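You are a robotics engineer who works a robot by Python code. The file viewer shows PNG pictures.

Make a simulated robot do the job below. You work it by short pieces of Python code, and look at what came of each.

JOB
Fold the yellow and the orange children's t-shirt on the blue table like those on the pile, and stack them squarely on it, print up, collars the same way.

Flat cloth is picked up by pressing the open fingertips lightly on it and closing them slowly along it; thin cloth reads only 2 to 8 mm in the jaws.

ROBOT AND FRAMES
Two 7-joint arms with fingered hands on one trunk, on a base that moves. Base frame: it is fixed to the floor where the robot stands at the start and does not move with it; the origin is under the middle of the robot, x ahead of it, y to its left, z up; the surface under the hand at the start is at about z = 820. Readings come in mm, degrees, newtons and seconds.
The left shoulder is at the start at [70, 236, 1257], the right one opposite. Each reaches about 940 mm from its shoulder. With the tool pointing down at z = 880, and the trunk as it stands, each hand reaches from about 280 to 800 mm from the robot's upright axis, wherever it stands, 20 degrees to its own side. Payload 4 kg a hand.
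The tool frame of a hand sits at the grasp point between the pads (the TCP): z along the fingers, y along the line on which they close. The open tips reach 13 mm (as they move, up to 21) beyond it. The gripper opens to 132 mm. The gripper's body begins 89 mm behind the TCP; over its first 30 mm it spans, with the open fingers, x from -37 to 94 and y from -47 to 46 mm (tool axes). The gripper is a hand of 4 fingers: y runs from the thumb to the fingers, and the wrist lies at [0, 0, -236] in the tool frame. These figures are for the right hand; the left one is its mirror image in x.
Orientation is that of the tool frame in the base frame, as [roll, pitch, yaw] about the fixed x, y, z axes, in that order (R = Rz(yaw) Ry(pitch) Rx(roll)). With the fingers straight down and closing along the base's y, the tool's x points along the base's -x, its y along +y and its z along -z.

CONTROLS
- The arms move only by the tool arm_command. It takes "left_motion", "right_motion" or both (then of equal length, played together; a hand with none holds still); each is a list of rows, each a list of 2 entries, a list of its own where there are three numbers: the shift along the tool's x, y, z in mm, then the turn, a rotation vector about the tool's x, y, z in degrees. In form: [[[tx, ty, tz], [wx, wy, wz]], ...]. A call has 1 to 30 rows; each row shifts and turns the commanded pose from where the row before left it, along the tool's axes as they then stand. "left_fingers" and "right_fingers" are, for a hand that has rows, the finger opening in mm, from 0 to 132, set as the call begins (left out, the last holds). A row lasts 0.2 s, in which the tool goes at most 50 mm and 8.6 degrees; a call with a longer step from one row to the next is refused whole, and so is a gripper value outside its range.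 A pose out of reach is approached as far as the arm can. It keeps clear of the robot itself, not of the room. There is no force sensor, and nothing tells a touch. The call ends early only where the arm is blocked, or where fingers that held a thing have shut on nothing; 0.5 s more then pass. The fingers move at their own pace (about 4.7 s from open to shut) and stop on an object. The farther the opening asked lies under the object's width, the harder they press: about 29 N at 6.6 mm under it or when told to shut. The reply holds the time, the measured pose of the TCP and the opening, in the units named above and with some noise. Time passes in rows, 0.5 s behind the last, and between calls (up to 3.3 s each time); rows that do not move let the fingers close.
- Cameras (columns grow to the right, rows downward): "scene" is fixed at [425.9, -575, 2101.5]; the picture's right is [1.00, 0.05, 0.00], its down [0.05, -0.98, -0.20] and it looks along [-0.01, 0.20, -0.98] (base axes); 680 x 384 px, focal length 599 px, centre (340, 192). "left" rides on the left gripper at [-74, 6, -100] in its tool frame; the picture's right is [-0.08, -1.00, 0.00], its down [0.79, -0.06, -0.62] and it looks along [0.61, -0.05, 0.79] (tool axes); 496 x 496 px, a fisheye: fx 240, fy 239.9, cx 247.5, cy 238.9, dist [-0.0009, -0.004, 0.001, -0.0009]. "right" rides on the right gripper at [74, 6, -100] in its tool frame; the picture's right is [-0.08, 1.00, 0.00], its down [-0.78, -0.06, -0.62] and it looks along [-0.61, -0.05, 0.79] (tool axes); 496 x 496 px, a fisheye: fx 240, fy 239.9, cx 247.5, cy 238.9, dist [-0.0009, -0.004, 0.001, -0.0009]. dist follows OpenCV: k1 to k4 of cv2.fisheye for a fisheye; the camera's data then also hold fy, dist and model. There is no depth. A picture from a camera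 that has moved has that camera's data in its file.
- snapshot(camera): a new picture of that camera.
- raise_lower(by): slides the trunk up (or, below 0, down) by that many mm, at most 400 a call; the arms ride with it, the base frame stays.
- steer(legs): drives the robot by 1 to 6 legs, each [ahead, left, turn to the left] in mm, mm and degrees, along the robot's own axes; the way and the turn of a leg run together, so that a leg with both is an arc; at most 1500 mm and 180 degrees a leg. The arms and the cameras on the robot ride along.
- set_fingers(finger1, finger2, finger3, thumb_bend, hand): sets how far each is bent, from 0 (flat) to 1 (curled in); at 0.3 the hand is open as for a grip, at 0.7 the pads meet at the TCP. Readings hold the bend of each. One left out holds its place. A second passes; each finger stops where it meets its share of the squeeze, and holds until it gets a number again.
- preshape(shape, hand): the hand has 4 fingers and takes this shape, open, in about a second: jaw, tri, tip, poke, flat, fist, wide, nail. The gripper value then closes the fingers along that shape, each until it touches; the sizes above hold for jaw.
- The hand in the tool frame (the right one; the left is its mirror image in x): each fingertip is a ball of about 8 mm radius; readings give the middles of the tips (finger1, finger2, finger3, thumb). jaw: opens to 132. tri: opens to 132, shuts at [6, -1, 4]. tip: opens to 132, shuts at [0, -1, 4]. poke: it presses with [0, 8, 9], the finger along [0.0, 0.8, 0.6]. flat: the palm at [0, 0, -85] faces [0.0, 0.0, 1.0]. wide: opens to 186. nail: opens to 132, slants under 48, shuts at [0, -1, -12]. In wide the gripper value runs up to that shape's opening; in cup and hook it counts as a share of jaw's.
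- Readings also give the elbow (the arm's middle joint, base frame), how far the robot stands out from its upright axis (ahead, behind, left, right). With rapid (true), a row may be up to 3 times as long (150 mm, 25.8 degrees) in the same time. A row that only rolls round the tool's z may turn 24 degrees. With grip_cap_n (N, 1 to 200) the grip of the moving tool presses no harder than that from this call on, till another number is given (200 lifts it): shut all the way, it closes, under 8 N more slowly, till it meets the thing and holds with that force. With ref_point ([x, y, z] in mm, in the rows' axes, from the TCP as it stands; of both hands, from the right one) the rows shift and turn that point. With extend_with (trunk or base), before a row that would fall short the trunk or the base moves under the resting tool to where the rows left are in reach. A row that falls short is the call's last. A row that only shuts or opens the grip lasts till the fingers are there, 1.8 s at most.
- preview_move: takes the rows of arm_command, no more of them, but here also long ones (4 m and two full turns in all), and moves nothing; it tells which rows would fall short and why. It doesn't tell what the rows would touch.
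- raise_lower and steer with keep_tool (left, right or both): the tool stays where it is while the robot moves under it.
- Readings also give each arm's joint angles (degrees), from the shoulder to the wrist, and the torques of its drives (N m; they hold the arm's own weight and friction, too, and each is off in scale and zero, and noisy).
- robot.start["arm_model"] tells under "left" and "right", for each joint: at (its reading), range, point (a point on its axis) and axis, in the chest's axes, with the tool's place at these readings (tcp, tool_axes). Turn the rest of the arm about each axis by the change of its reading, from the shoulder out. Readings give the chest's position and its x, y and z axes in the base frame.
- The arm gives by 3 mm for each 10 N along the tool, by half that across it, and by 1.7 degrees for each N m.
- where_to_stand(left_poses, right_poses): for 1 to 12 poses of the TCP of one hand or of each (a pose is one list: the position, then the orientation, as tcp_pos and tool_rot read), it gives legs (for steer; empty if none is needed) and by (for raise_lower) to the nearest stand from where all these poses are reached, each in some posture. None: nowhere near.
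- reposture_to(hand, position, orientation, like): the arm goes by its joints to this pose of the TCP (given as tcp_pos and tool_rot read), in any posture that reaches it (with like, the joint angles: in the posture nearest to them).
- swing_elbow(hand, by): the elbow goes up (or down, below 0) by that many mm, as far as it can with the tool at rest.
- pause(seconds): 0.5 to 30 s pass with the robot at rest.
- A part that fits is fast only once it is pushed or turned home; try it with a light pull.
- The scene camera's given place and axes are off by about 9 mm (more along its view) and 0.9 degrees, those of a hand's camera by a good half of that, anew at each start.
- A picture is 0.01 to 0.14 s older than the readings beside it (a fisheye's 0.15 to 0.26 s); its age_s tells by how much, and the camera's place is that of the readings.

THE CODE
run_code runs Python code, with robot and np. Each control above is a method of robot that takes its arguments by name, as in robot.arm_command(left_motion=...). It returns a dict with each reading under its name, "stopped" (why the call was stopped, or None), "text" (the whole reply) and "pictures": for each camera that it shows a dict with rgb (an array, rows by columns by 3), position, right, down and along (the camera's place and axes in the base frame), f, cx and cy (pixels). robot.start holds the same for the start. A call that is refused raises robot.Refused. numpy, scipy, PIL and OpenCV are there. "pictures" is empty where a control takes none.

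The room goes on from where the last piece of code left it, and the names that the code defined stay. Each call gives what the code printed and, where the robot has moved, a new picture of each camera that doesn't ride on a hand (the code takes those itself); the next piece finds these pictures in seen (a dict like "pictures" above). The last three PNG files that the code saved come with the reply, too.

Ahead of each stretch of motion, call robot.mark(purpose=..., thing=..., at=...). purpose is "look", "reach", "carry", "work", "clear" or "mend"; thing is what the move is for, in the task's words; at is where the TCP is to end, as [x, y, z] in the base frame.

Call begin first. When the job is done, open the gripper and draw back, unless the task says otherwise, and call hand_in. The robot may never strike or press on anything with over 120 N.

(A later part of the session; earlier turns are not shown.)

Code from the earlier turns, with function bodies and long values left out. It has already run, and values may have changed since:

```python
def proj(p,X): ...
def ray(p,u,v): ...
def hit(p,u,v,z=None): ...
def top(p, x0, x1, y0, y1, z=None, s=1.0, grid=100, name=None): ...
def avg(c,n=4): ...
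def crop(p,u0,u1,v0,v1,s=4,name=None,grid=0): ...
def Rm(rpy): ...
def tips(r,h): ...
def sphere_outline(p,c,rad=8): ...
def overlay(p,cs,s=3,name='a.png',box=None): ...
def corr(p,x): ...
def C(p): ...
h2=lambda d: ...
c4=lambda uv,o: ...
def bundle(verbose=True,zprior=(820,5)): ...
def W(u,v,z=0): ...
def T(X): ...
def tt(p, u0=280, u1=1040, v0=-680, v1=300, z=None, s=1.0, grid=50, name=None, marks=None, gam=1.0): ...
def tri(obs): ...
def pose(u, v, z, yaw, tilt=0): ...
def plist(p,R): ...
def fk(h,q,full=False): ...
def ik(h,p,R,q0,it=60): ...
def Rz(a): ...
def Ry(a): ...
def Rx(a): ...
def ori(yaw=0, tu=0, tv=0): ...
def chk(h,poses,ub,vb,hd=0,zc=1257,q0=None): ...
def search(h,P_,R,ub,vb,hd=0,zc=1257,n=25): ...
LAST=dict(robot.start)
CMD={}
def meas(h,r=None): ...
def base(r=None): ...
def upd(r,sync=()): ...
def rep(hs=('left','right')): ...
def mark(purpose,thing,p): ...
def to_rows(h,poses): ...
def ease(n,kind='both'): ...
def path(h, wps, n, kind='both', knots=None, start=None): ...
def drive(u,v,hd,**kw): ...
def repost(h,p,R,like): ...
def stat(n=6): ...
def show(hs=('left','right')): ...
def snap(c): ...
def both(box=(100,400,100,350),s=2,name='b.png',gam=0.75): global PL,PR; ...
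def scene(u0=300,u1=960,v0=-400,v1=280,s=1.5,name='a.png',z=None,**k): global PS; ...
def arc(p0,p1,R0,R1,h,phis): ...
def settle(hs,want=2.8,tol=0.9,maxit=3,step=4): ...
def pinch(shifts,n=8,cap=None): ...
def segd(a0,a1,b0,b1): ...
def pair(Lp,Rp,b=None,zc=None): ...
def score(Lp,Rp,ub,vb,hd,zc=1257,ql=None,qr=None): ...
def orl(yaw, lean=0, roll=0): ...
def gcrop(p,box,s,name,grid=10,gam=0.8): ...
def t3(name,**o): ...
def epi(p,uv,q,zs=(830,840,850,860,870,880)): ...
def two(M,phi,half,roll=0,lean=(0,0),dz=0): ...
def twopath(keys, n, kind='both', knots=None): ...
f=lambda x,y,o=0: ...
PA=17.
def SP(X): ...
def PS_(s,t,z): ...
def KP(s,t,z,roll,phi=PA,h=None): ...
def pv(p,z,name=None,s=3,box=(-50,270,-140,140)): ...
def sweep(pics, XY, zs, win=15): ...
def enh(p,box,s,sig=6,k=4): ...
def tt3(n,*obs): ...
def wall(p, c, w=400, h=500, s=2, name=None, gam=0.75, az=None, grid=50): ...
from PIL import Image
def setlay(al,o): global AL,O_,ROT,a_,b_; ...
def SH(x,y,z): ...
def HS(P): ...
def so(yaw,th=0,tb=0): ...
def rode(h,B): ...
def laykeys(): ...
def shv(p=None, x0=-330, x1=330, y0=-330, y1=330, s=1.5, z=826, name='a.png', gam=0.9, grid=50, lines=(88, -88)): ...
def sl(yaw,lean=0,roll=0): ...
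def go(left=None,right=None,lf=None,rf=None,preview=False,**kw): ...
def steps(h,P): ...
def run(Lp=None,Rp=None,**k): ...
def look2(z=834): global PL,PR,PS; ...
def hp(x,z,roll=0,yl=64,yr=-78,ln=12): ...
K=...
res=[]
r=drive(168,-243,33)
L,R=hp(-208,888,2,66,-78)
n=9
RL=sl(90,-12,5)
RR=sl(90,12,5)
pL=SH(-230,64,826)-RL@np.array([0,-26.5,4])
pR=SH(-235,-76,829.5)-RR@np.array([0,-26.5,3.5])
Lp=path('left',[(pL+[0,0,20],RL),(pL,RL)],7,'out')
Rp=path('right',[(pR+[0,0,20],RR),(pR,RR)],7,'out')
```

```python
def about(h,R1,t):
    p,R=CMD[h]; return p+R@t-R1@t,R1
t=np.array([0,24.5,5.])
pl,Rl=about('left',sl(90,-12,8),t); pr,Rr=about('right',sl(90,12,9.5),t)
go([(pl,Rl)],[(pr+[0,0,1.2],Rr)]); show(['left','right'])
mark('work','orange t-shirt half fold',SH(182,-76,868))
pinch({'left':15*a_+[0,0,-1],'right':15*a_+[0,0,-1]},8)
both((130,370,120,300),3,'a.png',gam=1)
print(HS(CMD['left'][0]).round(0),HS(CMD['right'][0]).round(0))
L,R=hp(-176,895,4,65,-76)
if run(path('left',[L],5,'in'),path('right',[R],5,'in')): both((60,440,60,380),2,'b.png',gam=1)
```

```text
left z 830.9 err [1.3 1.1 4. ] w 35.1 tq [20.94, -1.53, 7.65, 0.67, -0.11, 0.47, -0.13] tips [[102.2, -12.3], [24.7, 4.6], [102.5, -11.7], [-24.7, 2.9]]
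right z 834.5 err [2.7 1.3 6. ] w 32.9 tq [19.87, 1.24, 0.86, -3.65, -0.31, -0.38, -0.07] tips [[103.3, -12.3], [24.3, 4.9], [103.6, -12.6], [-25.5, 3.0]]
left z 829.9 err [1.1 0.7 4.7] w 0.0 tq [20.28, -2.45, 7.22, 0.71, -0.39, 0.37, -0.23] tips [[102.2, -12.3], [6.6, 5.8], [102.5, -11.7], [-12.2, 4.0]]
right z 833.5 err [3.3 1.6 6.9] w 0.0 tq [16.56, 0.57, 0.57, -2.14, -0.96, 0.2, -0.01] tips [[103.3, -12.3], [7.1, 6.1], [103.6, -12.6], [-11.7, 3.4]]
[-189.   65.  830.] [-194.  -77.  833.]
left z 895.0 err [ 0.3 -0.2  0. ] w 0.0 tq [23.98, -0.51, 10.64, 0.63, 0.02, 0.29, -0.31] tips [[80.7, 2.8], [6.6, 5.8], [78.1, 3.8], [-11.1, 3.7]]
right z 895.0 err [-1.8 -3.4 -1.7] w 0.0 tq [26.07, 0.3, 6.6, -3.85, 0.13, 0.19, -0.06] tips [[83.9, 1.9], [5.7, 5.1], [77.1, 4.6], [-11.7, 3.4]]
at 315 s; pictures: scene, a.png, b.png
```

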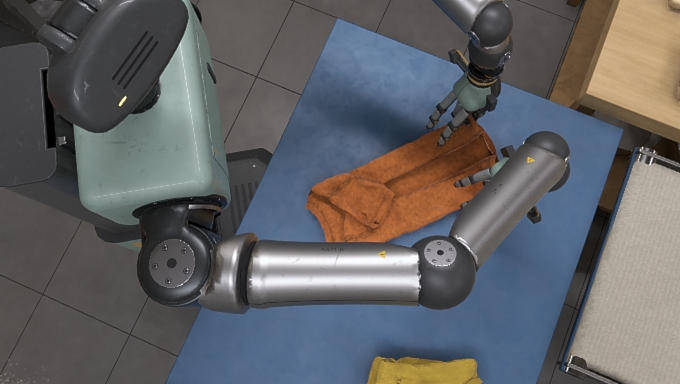

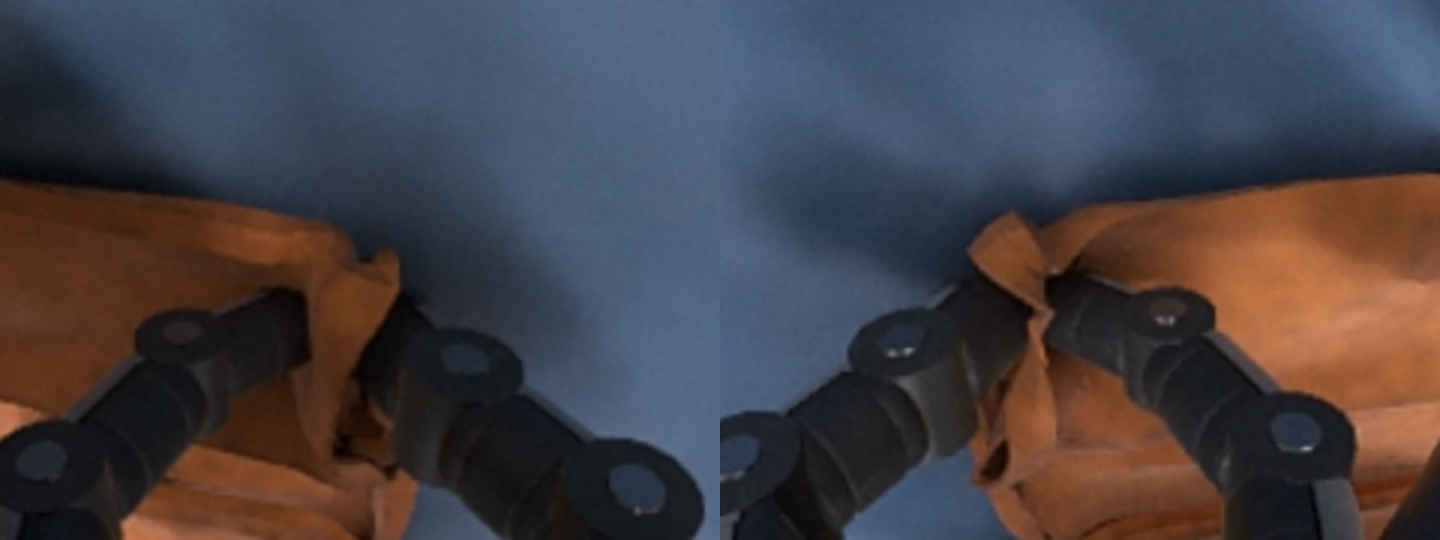

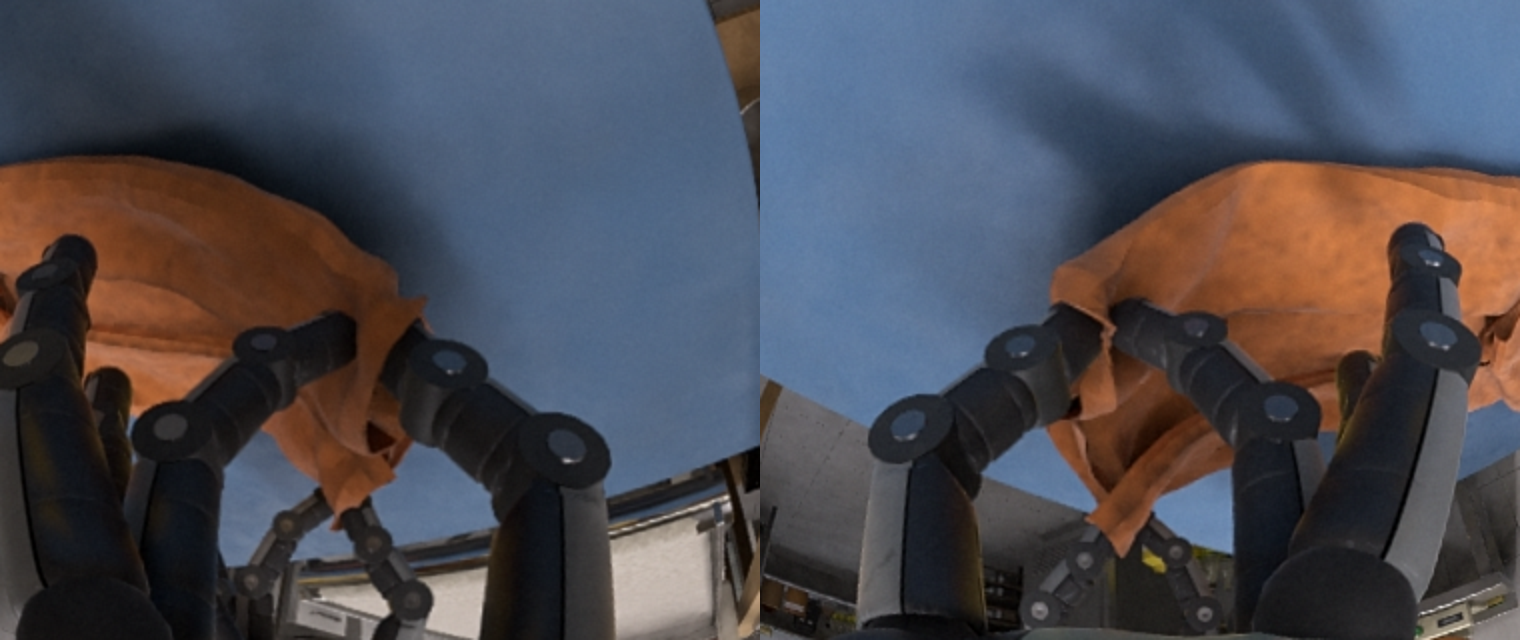

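```python
K=[hp(-128,965,4,65,-76),hp(-65,1008,2,67,-75),hp(5,1022,0,69,-73),hp(75,1005,-3,70,-72),hp(125,962,-4,71,-71),hp(148,922,-4,72,-70)]
n=17
Lp=path('left',[k[0] for k in K],n); Rp=path('right',[k[1] for k in K],n)
print(steps('left',Lp),steps('right',Rp))
if run(Lp,Rp):
    PS=avg('scene',3); shv(x0=-150,x1=300,y0=-200,y1=200,s=2,z=836); both((20,490,20,420),2,'b.png',gam=1)
```

```text
(np.float64(34.1), np.float64(1.3)) (np.float64(34.1), np.float64(1.3))
left z 922.0 err [-0.9 -1.5 -0.2] w 0.0 tq [15.64, 0.67, 9.8, 1.47, -0.08, 0.09, -0.33] tips [[77.9, 4.3], [6.6, 5.8], [78.1, 3.8], [-11.1, 3.7]]
right z 922.0 err [ -3.   -3.8 -23. ] w 0.0 tq [12.0, 4.94, 5.59, 1.25, 0.62, 0.0, -0.04] tips [[77.6, 4.1], [5.7, 5.1], [78.3, 4.0], [-11.7, 3.4]]
at 320 s; pictures: scene, a.png, b.png
```

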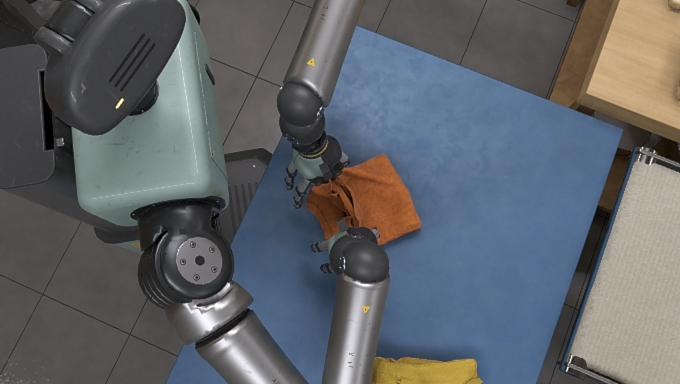

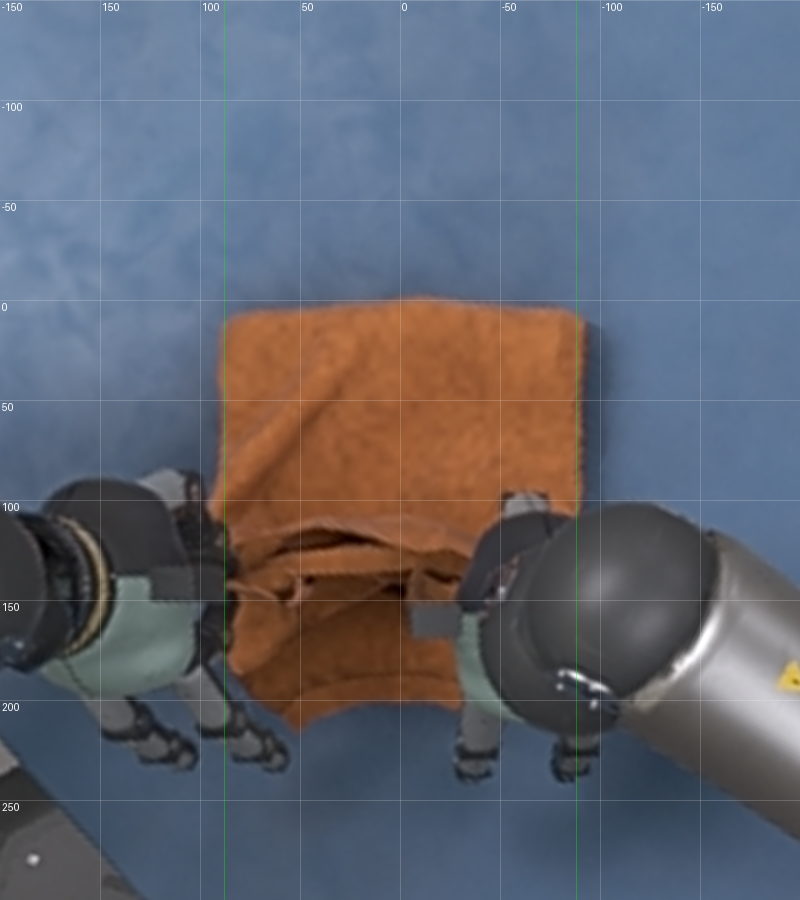

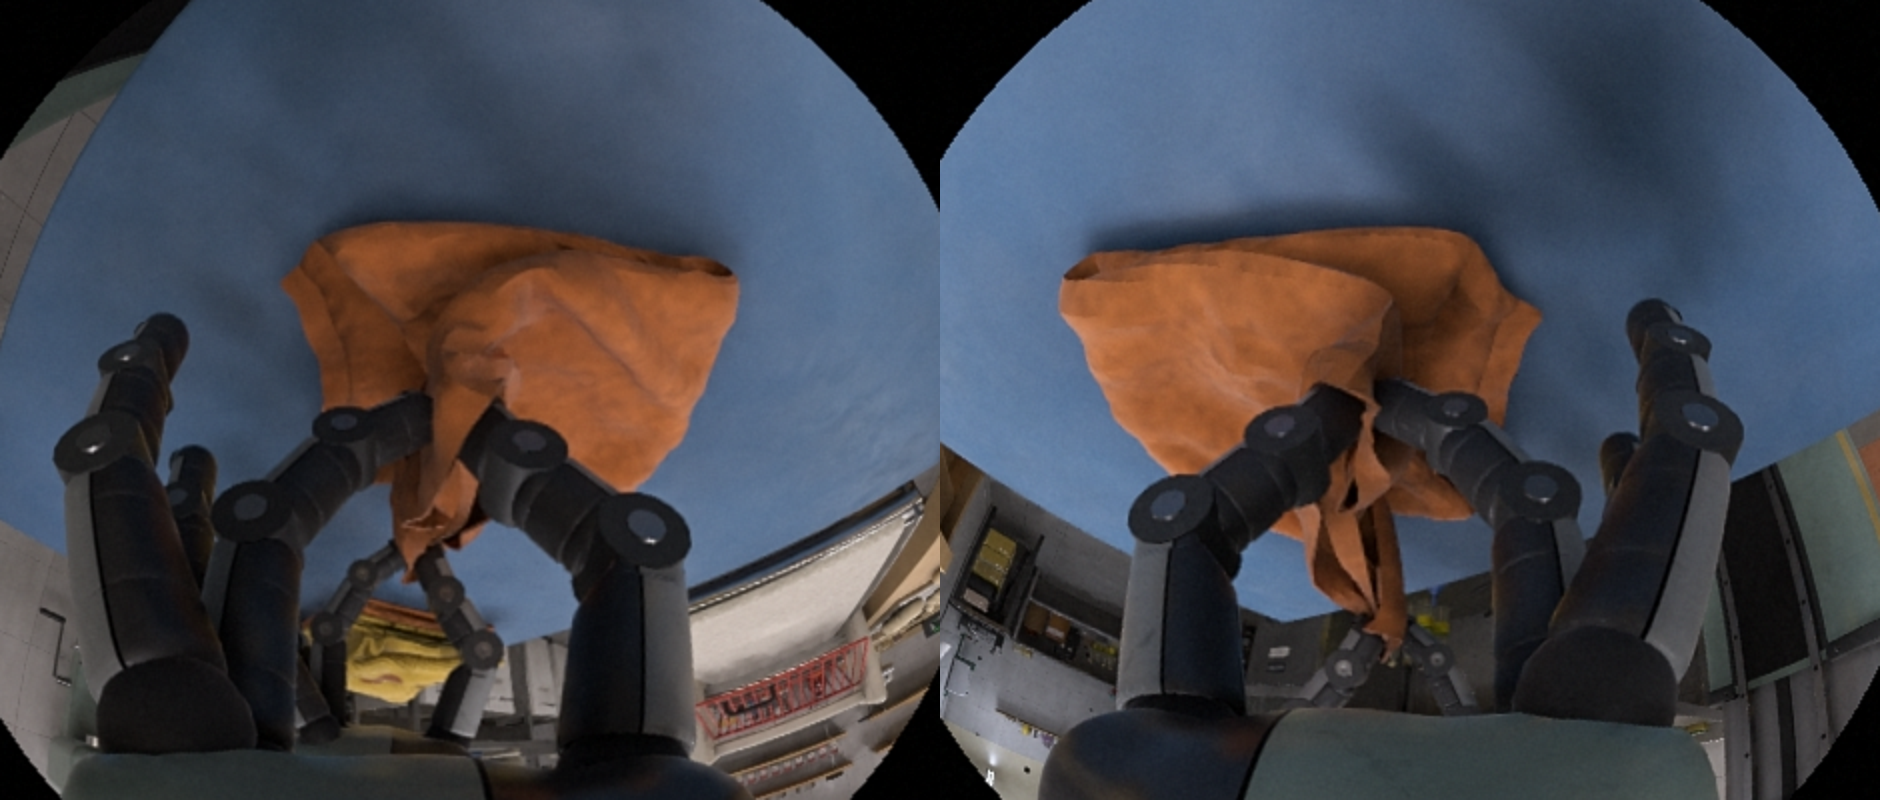

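```python
print(LAST['right_joint angles'],LAST['chest position'])
K=[hp(157,893,-5,71,-70),hp(163,868,-6,70,-70)]
Lp=path('left',[k[0] for k in K],6,'out'); Rp=path('right',[k[1] for k in K],6,'out')
if run(Lp,Rp):
    PS=avg('scene',3); shv(x0=-150,x1=300,y0=-200,y1=200,s=2,z=836); both((20,490,20,420),2,'b.png',gam=1)
```

```text
[56.5, 64.4, -64.7, 144.2, -83.7, -13.1, -31.1] [78.7, -285.6, 1257.6]
left z 868.0 err [-0.3 -1.3 -0.7] w 0.0 tq [15.9, 0.66, 10.15, 2.66, 0.05, -0.01, -0.31] tips [[77.9, 4.3], [5.9, 6.3], [78.1, 3.8], [-11.1, 3.7]]
right z 868.0 err [ -1.5  -2.  -20. ] w 0.0 tq [7.91, 6.23, 2.99, 1.87, -0.4, 0.12, -0.11] tips [[77.6, 4.1], [5.7, 5.1], [78.3, 4.0], [-11.7, 3.4]]
at 324 s; pictures: scene, a.png, b.png
```

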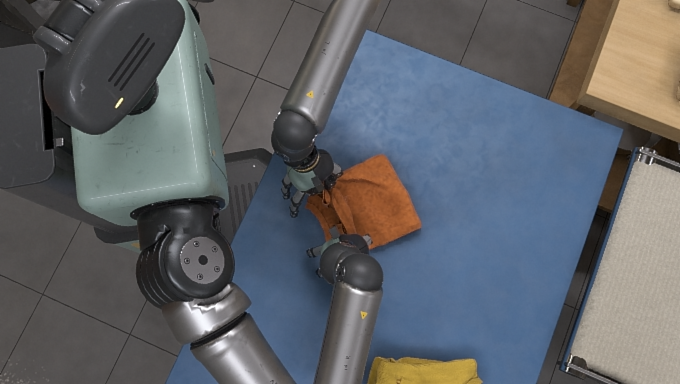

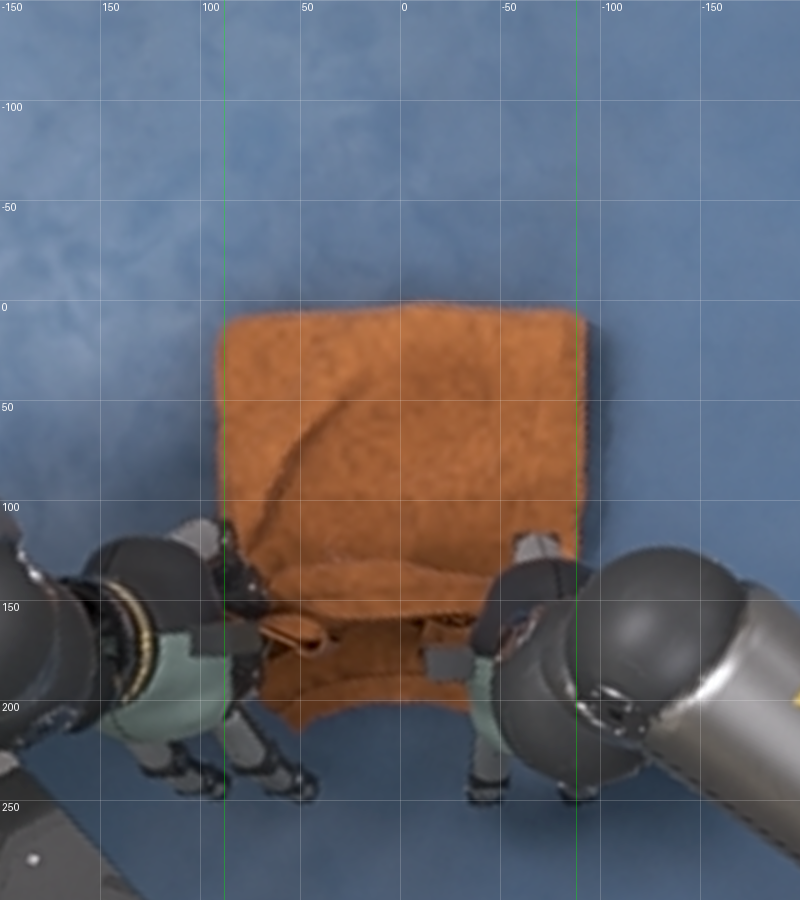

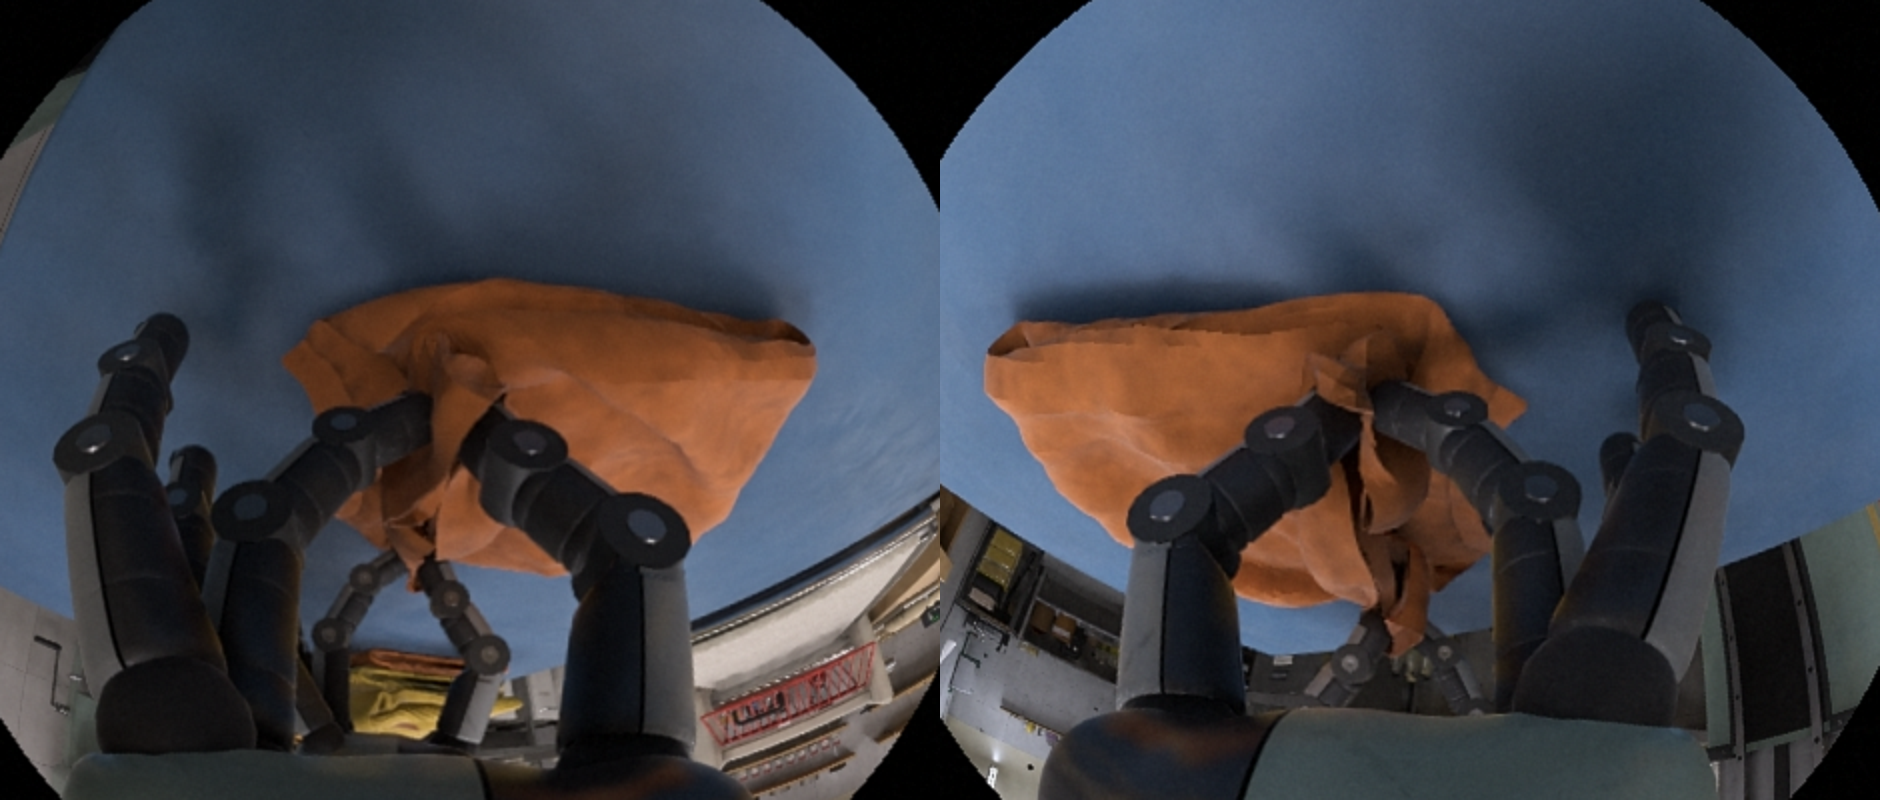

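```python
CMD['right']=meas('right'); print(HS(CMD['right'][0]).round(1))
mark('clear','orange t-shirt half fold',SH(205,-70,900))
KL=[hp(178,869,0,70,-70)[0],hp(198,869,6,70,-70)[0],hp(216,871,11,70,-70)[0],hp(216,905,14,70,-70)[0]]
KR=[hp(178,866,2,70,-70)[1],hp(198,870,9,70,-70)[1],hp(216,873,14,70,-70)[1],hp(216,905,18,70,-70)[1]]
kn=[0,.3,.55,.78,1]; n=13
Lp=path('left',KL,n,'lin',knots=kn); Rp=path('right',KR,n,'lin',knots=kn)
print(score(Lp,Rp,*base()))
if run(Lp,Rp,lf=30,rf=30):
    PS=avg('scene',3); shv(x0=-150,x1=300,y0=-200,y1=200,s=2,z=840); both((20,490,20,420),2,'b.png',gam=1)
```

```text
[165.4 -70.2 848. ]
([16, 16, 16, 16, 16, 16, 16, 16, 16, 16, 16, 16, 15], [4, 4, 5, 6, 7, 7, 7, 7, 7, 8, 8, 8, 8])
left z 905.0 err [-0.4 -1.5 -0.3] w 31.2 tq [15.83, -0.71, 10.82, 2.37, 0.51, 0.23, -0.32] tips [[101.9, -11.5], [23.1, 4.8], [102.8, -12.6], [-25.3, 3.1]]
right z 905.0 err [-0.4  0.2 -3.1] w 32.2 tq [14.03, 0.79, 6.19, 0.47, 0.05, 0.37, -0.13] tips [[102.2, -11.8], [24.1, 4.9], [103.3, -12.3], [-25.5, 3.1]]
at 328 s; pictures: scene, a.png, b.png
```

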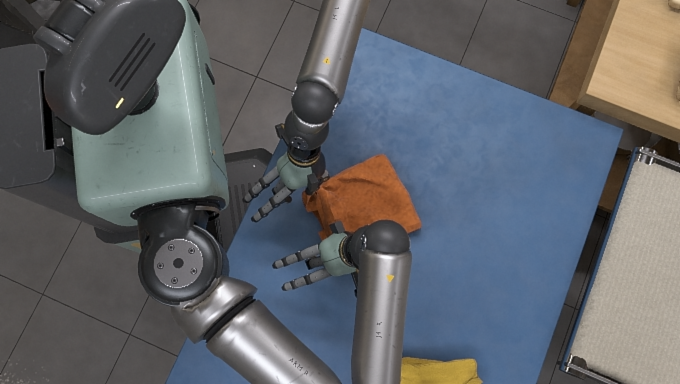

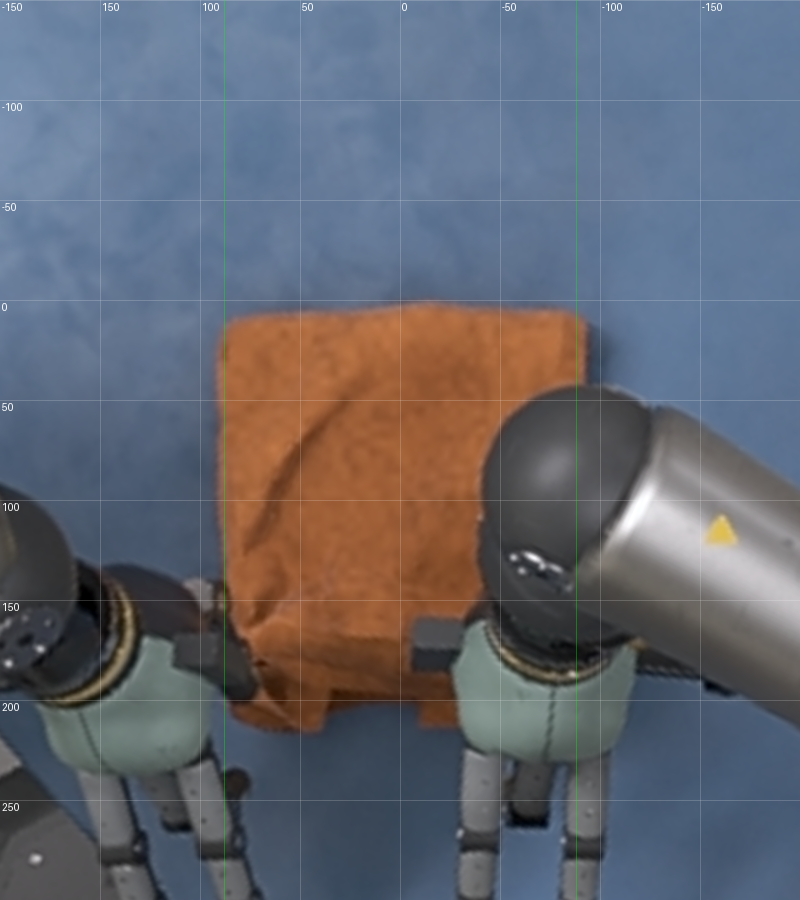

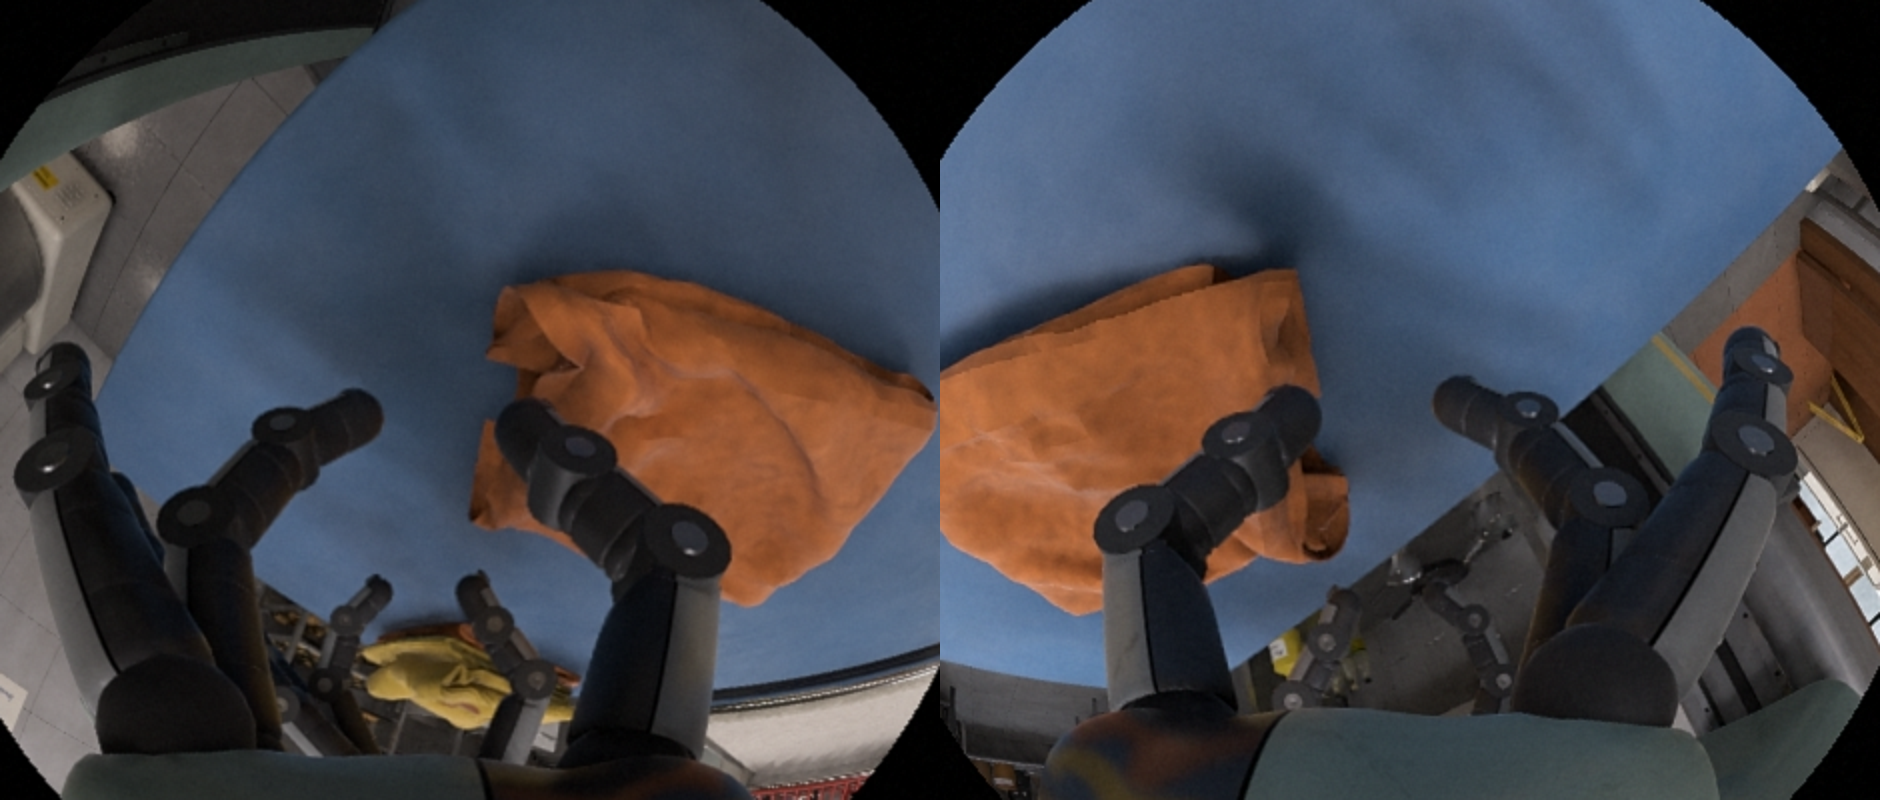

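```python
PL=avg('left',4)
gcrop(PL,(190,340,310,400),9,'a.png',grid=10,gam=0.8)
gcrop(PS,(350,500,340,384),9,'b.png',grid=10,gam=0.9)
```

```text
at 328 s; pictures: a.png, b.png
```

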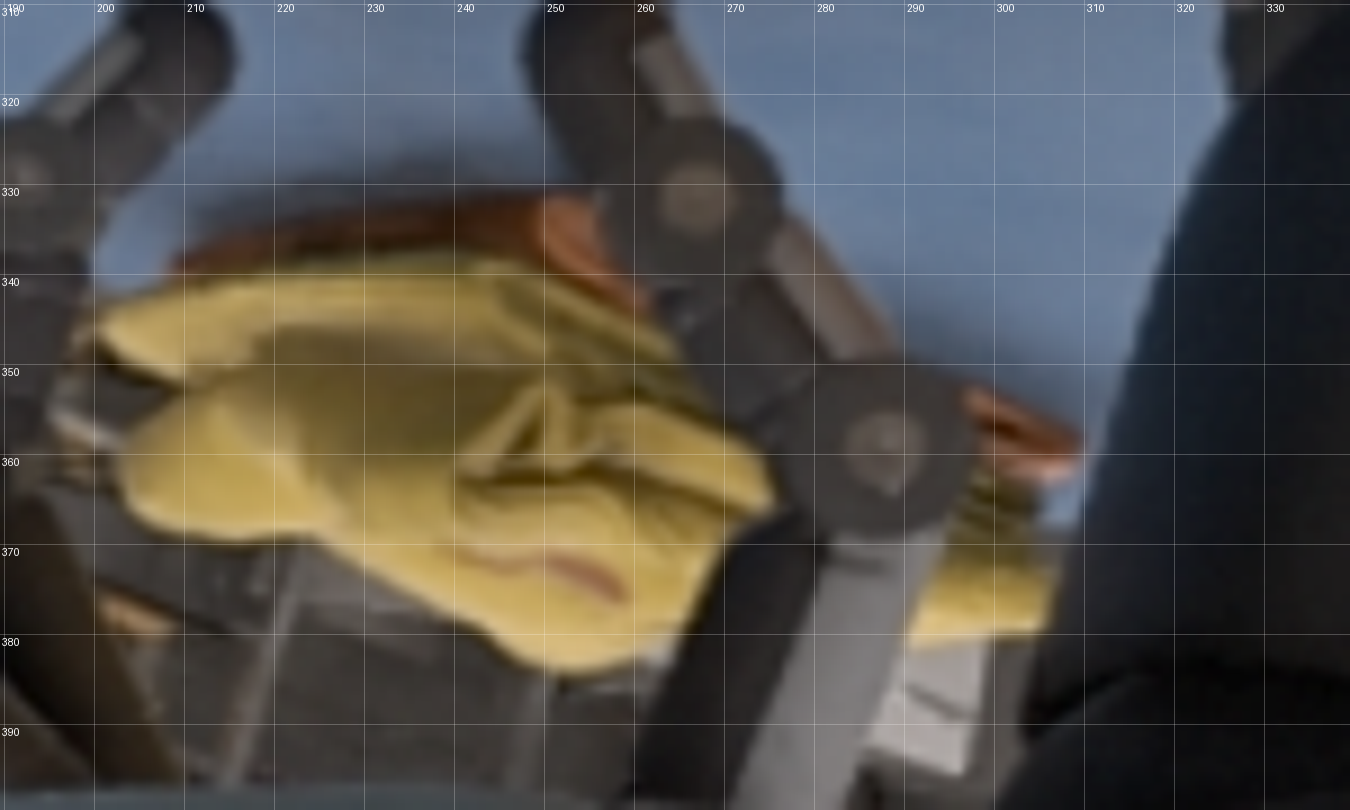

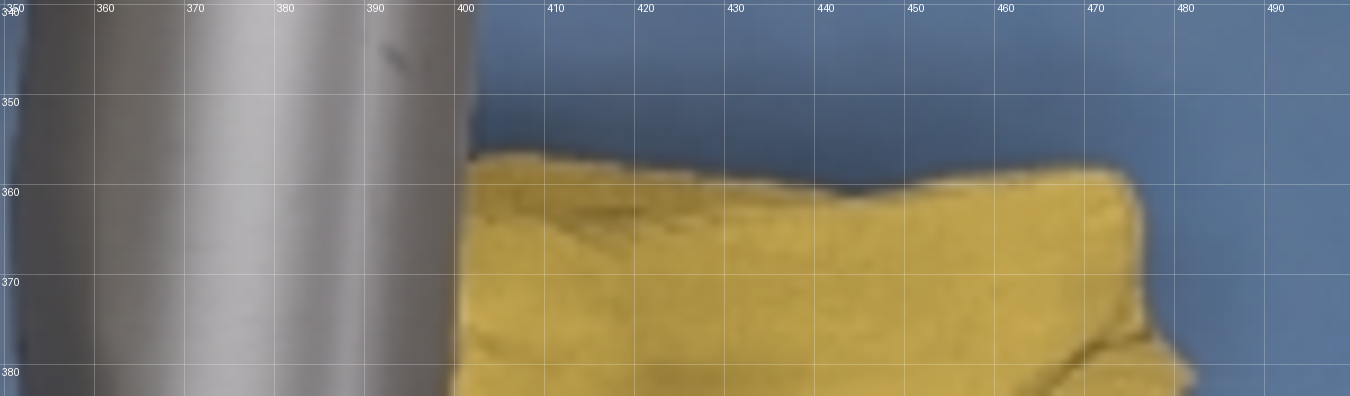

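```python
mark('reach','yellow t-shirt',PS_(95,-5,960))
RRp=orl(PA+90,0,0)
n=12
Rp=path('right',[(SH(200,-130,960),None),(PS_(95,-20,1000),RRp)],n)
Lp=path('left',[(SH(150,74,925),None),(SH(28,74,915),sl(90,-10,10))],n)
if run(Lp,Rp,lf=44,rf=100):
    PR=avg('right',4); PL=avg('left',3)
    pv(PR,890,'a.png'); both((20,490,20,420),2,'b.png',gam=1)
```

```text
right hand would fall short: row 8, 9, 10, 11, 12 (row 8: joint 3, 5 at its end (1 is at the shoulder); short by 42.0 mm and 5.0 degrees; another posture of the arm reaches the last pose; with extend_with the robot looks for a place from which the rows are in reach)
left fingertips at the last pose, as now bent (base frame): [[383.0, -245.0, 940.0], [462.0, -234.0, 914.0], [403.0, -286.0, 948.0], [504.0, -213.0, 908.0]]
right fingertips at the last pose, as now bent (base frame): [[470.0, -752.0, 1008.0], [549.0, -734.0, 991.0], [472.0, -706.0, 1008.0], [598.0, -737.0, 994.0]]
at 328 s; pictures: scene
```

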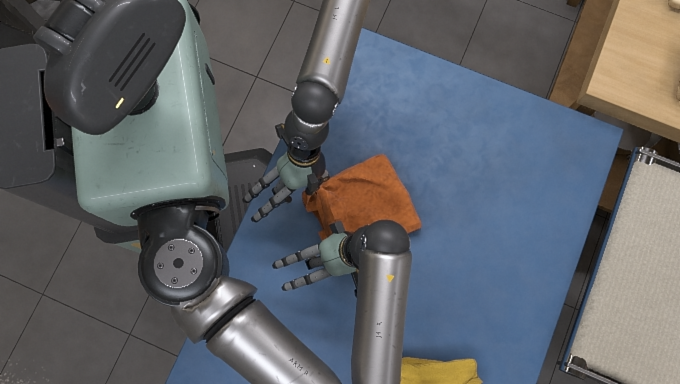

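```python
print(LAST['right_joint angles'])
for ln,ro in [(0,0),(-15,0),(-25,0),(0,-10),(-15,-10),(15,0)]:
    R_=orl(PA+90,ln,ro)
    Rp=path('right',[(SH(200,-130,960),None),(PS_(95,-20,990),R_),(PS_(95,40,900),R_),(PS_(80,-60,900),R_)],20)
    r=robot.preview_move(right_motion=to_rows('right',Rp)); print(ln,ro,R_[:,2].round(2),r['text'][:150].replace('\n',' | '))
for q0 in ([7,126,-17,108,-70,31,16],[100,20,-120,100,-70,20,-20],[50,90,-50,110,-70,20,0]):
    print(chk('right',[(PS_(95,-20,990),orl(PA+90,0,0)),(PS_(95,40,900),orl(PA+90,0,0))],*base(),1257,q0))
```

```text
[85.9, 58.3, -98.7, 137.0, -80.3, 10.7, -26.8]
0 0 [ 0.  0. -1.] right hand would fall short: row 8, 9, 10, 11, 12, 13, 14 (row 8: joint 3, 5 at its end (1 is at the shoulder); short by 13.0 mm and 1.0 degrees; anot
-15 0 [ 0.08 -0.25 -0.97] right hand would fall short: row 8, 9, 10, 11, 12, 13, 14 (row 8: joint 3, 5 at its end (1 is at the shoulder); short by 5.0 mm and 0.0 degrees; anoth
-25 0 [ 0.12 -0.4  -0.91] right hand would fall short: row 9, 10, 11, 12, 13, 14 (row 9: joint 3, 5 at its end (1 is at the shoulder); short by 50.0 mm and 6.0 degrees; another
0 -10 [ 0.17  0.05 -0.98] right hand would fall short: row 8, 9, 10, 11, 12, 13, 14 (row 8: joint 3, 5 at its end (1 is at the shoulder); short by 22.0 mm and 2.0 degrees; anot
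-15 -10 [ 0.24 -0.2  -0.95] right hand would fall short: row 8, 9, 10, 11, 12, 13, 14 (row 8: joint 3, 5 at its end (1 is at the shoulder); short by 10.0 mm and 1.0 degrees; anot
15 0 [-0.08  0.25 -0.97] right hand would fall short: row 8, 9, 10, 11, 12, 13, 14 (row 8: joint 3, 5 at its end (1 is at the shoulder); short by 21.0 mm and 2.0 degrees; anot
[([-11, 123, -13, 108, -56, 23, -50], 0, 0, 24, [567, -615, 1430]), ([-33, 118, 2, 110, -51, 11, -41], 0, 0, 29, [615, -594, 1381])]
[([120, 87, -112, 101, -84, 3, -61], 77, 14, 0, [578, -666, 1273]), ([93, 82, -102, 106, -82, -2, -51], 0, 0, 2, [601, -645, 1257])]
[([98, 87, -88, 101, -84, 2, -61], 88, 16, 0, [579, -665, 1267]), ([89, 82, -97, 106, -82, -2, -51], 0, 0, 2, [601, -645, 1254])]
at 328 s; pictures: scene
```

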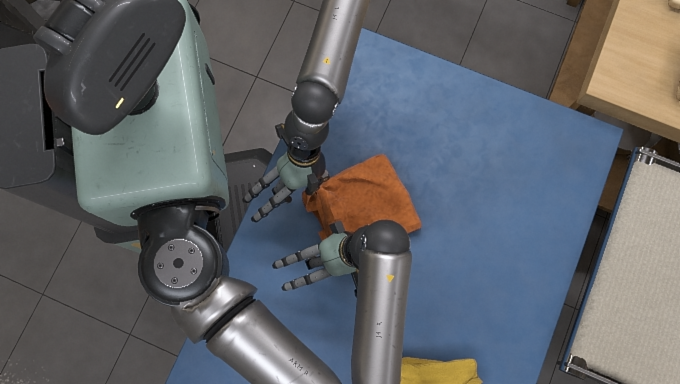

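```python
Ry=orl(PA+90,0,0)
Rk=[(PS_(95,-20,990),Ry),(PS_(95,40,895),Ry),(PS_(80,-60,895),Ry),(PS_(60,100,980),Ry),(SH(28,-76,915),sl(90,10,10)),(SH(28,-76,838),sl(90,10,10)),(SH(100,-76,1100),sl(90,10,0))]
Lk=[(SH(28,74,915),sl(90,-10,10)),(SH(28,74,838),sl(90,-10,10)),(SH(100,74,1100),sl(90,-10,0))]
for B in [(170,-270,15),(170,-290,15),(170,-280,10),(170,-310,20),(170,-260,8),(170,-340,22)]:
    print(B,score(Lk,Rk,*B))
```

```text
(170, -270, 15) ([18, 20, 3], [5, 11, 9, 10, 17, 17, 19])
(170, -290, 15) ([18, 20, 3], [6, 12, 10, 11, 17, 17, 19])
(170, -280, 10) ([16, 20, -6], [8, 13, 11, 12, 17, 16, 20])
(170, -310, 20) ([18, 20, 7], [4, 11, 8, 9, 17, 17, 19])
(170, -260, 8) ([14, 20, -14], [8, 13, 11, 12, 17, 16, 20])
(170, -340, 22) ([18, 20, 9], [5, 11, 8, 10, 17, 17, 19])
at 328 s; pictures: none, as the robot has not moved
```

```python
mark('reach','yellow t-shirt',PS_(95,-20,985))
r=drive(170,-300,17); print(base(),r['stopped'])
n=13
Rp=path('right',[(PS_(-70,50,975),None),(PS_(80,-10,990),Ry)],n)
Lp=path('left',[(SH(170,40,935),None),(SH(28,74,915),sl(90,-10,10))],n)
if run(Lp,Rp,lf=44,rf=100):
    PR=avg('right',4); PL=avg('left',3)
    pv(PR,890,'a.png'); both((20,490,20,420),2,'b.png',gam=1)
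```

```text
(np.float64(168.80381479073313), np.float64(-299.02776144046544), 17.5) None
left z 915.0 err [ 0.5  0.3 -0.1] w 44.2 tq [17.43, -1.68, 10.72, 1.63, 0.26, 0.34, -0.2] tips [[101.9, -11.5], [29.8, 4.8], [102.8, -12.6], [-30.7, 3.8]]
right z 990.0 err [-0.3  1.3  0.5] w 98.8 tq [18.9, -3.79, 7.64, -3.29, -0.08, 0.05, -0.13] tips [[102.2, -11.8], [59.4, 4.7], [103.3, -12.3], [-58.9, 3.9]]
at 334 s; pictures: scene, a.png, b.png
```

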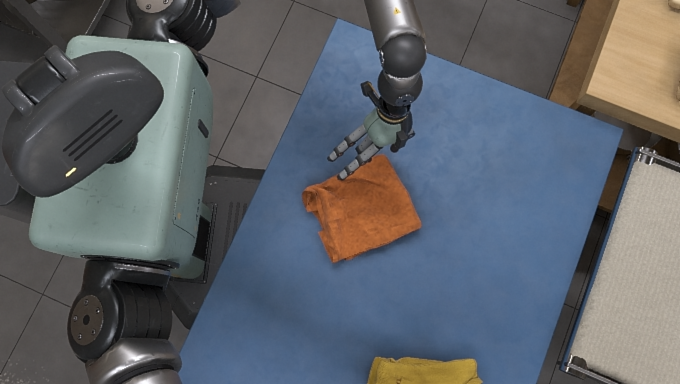

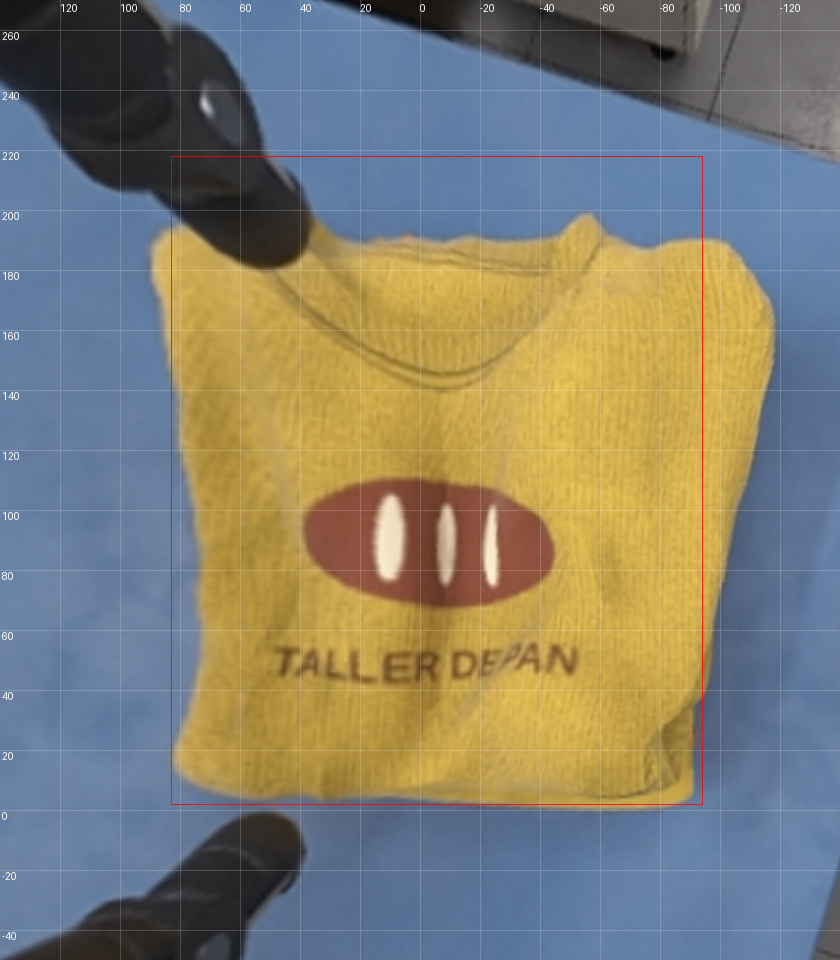

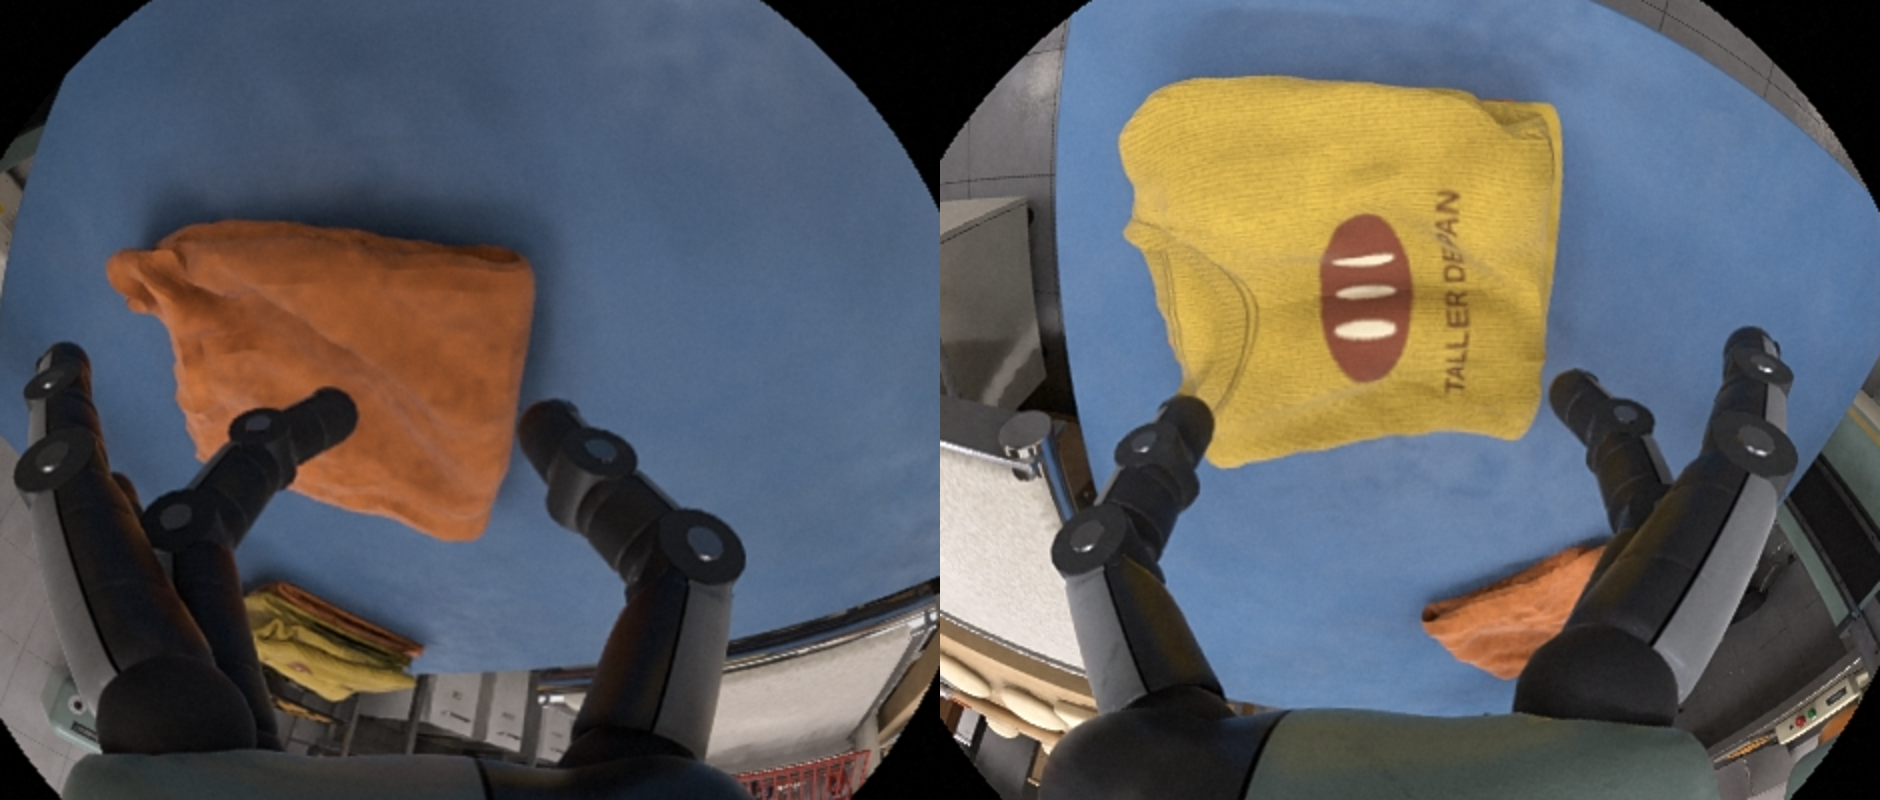

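```python
P0=dict(robot.start['pictures']['scene']); P0['name']='scene'; PS=avg('scene',5)
A=gcrop(P0,(350,500,340,384),9,None,grid=10,gam=0.9); B=gcrop(PS,(350,500,340,384),9,None,grid=10,gam=0.9)
Image.fromarray(np.vstack([np.array(A),np.array(B)])).save('a.png')
gcrop(PL,(130,250,300,380),11,'b.png',grid=10,gam=0.7)
Image.fromarray(np.hstack([pv(PR,850,s=2.4),pv(PR,875,s=2.4)])).save('c.png')
print(SP(T(C(PR)['position'])),SP(T(C(PL)['position'])))
for nm,xy in dict(a=(0,0),).items(): pass
```

```text
[  70.08692732  -83.95316533 1095.02600904] [-62.77770796 574.50550816 999.30928581]
at 334 s; pictures: a.png, b.png, c.png
```

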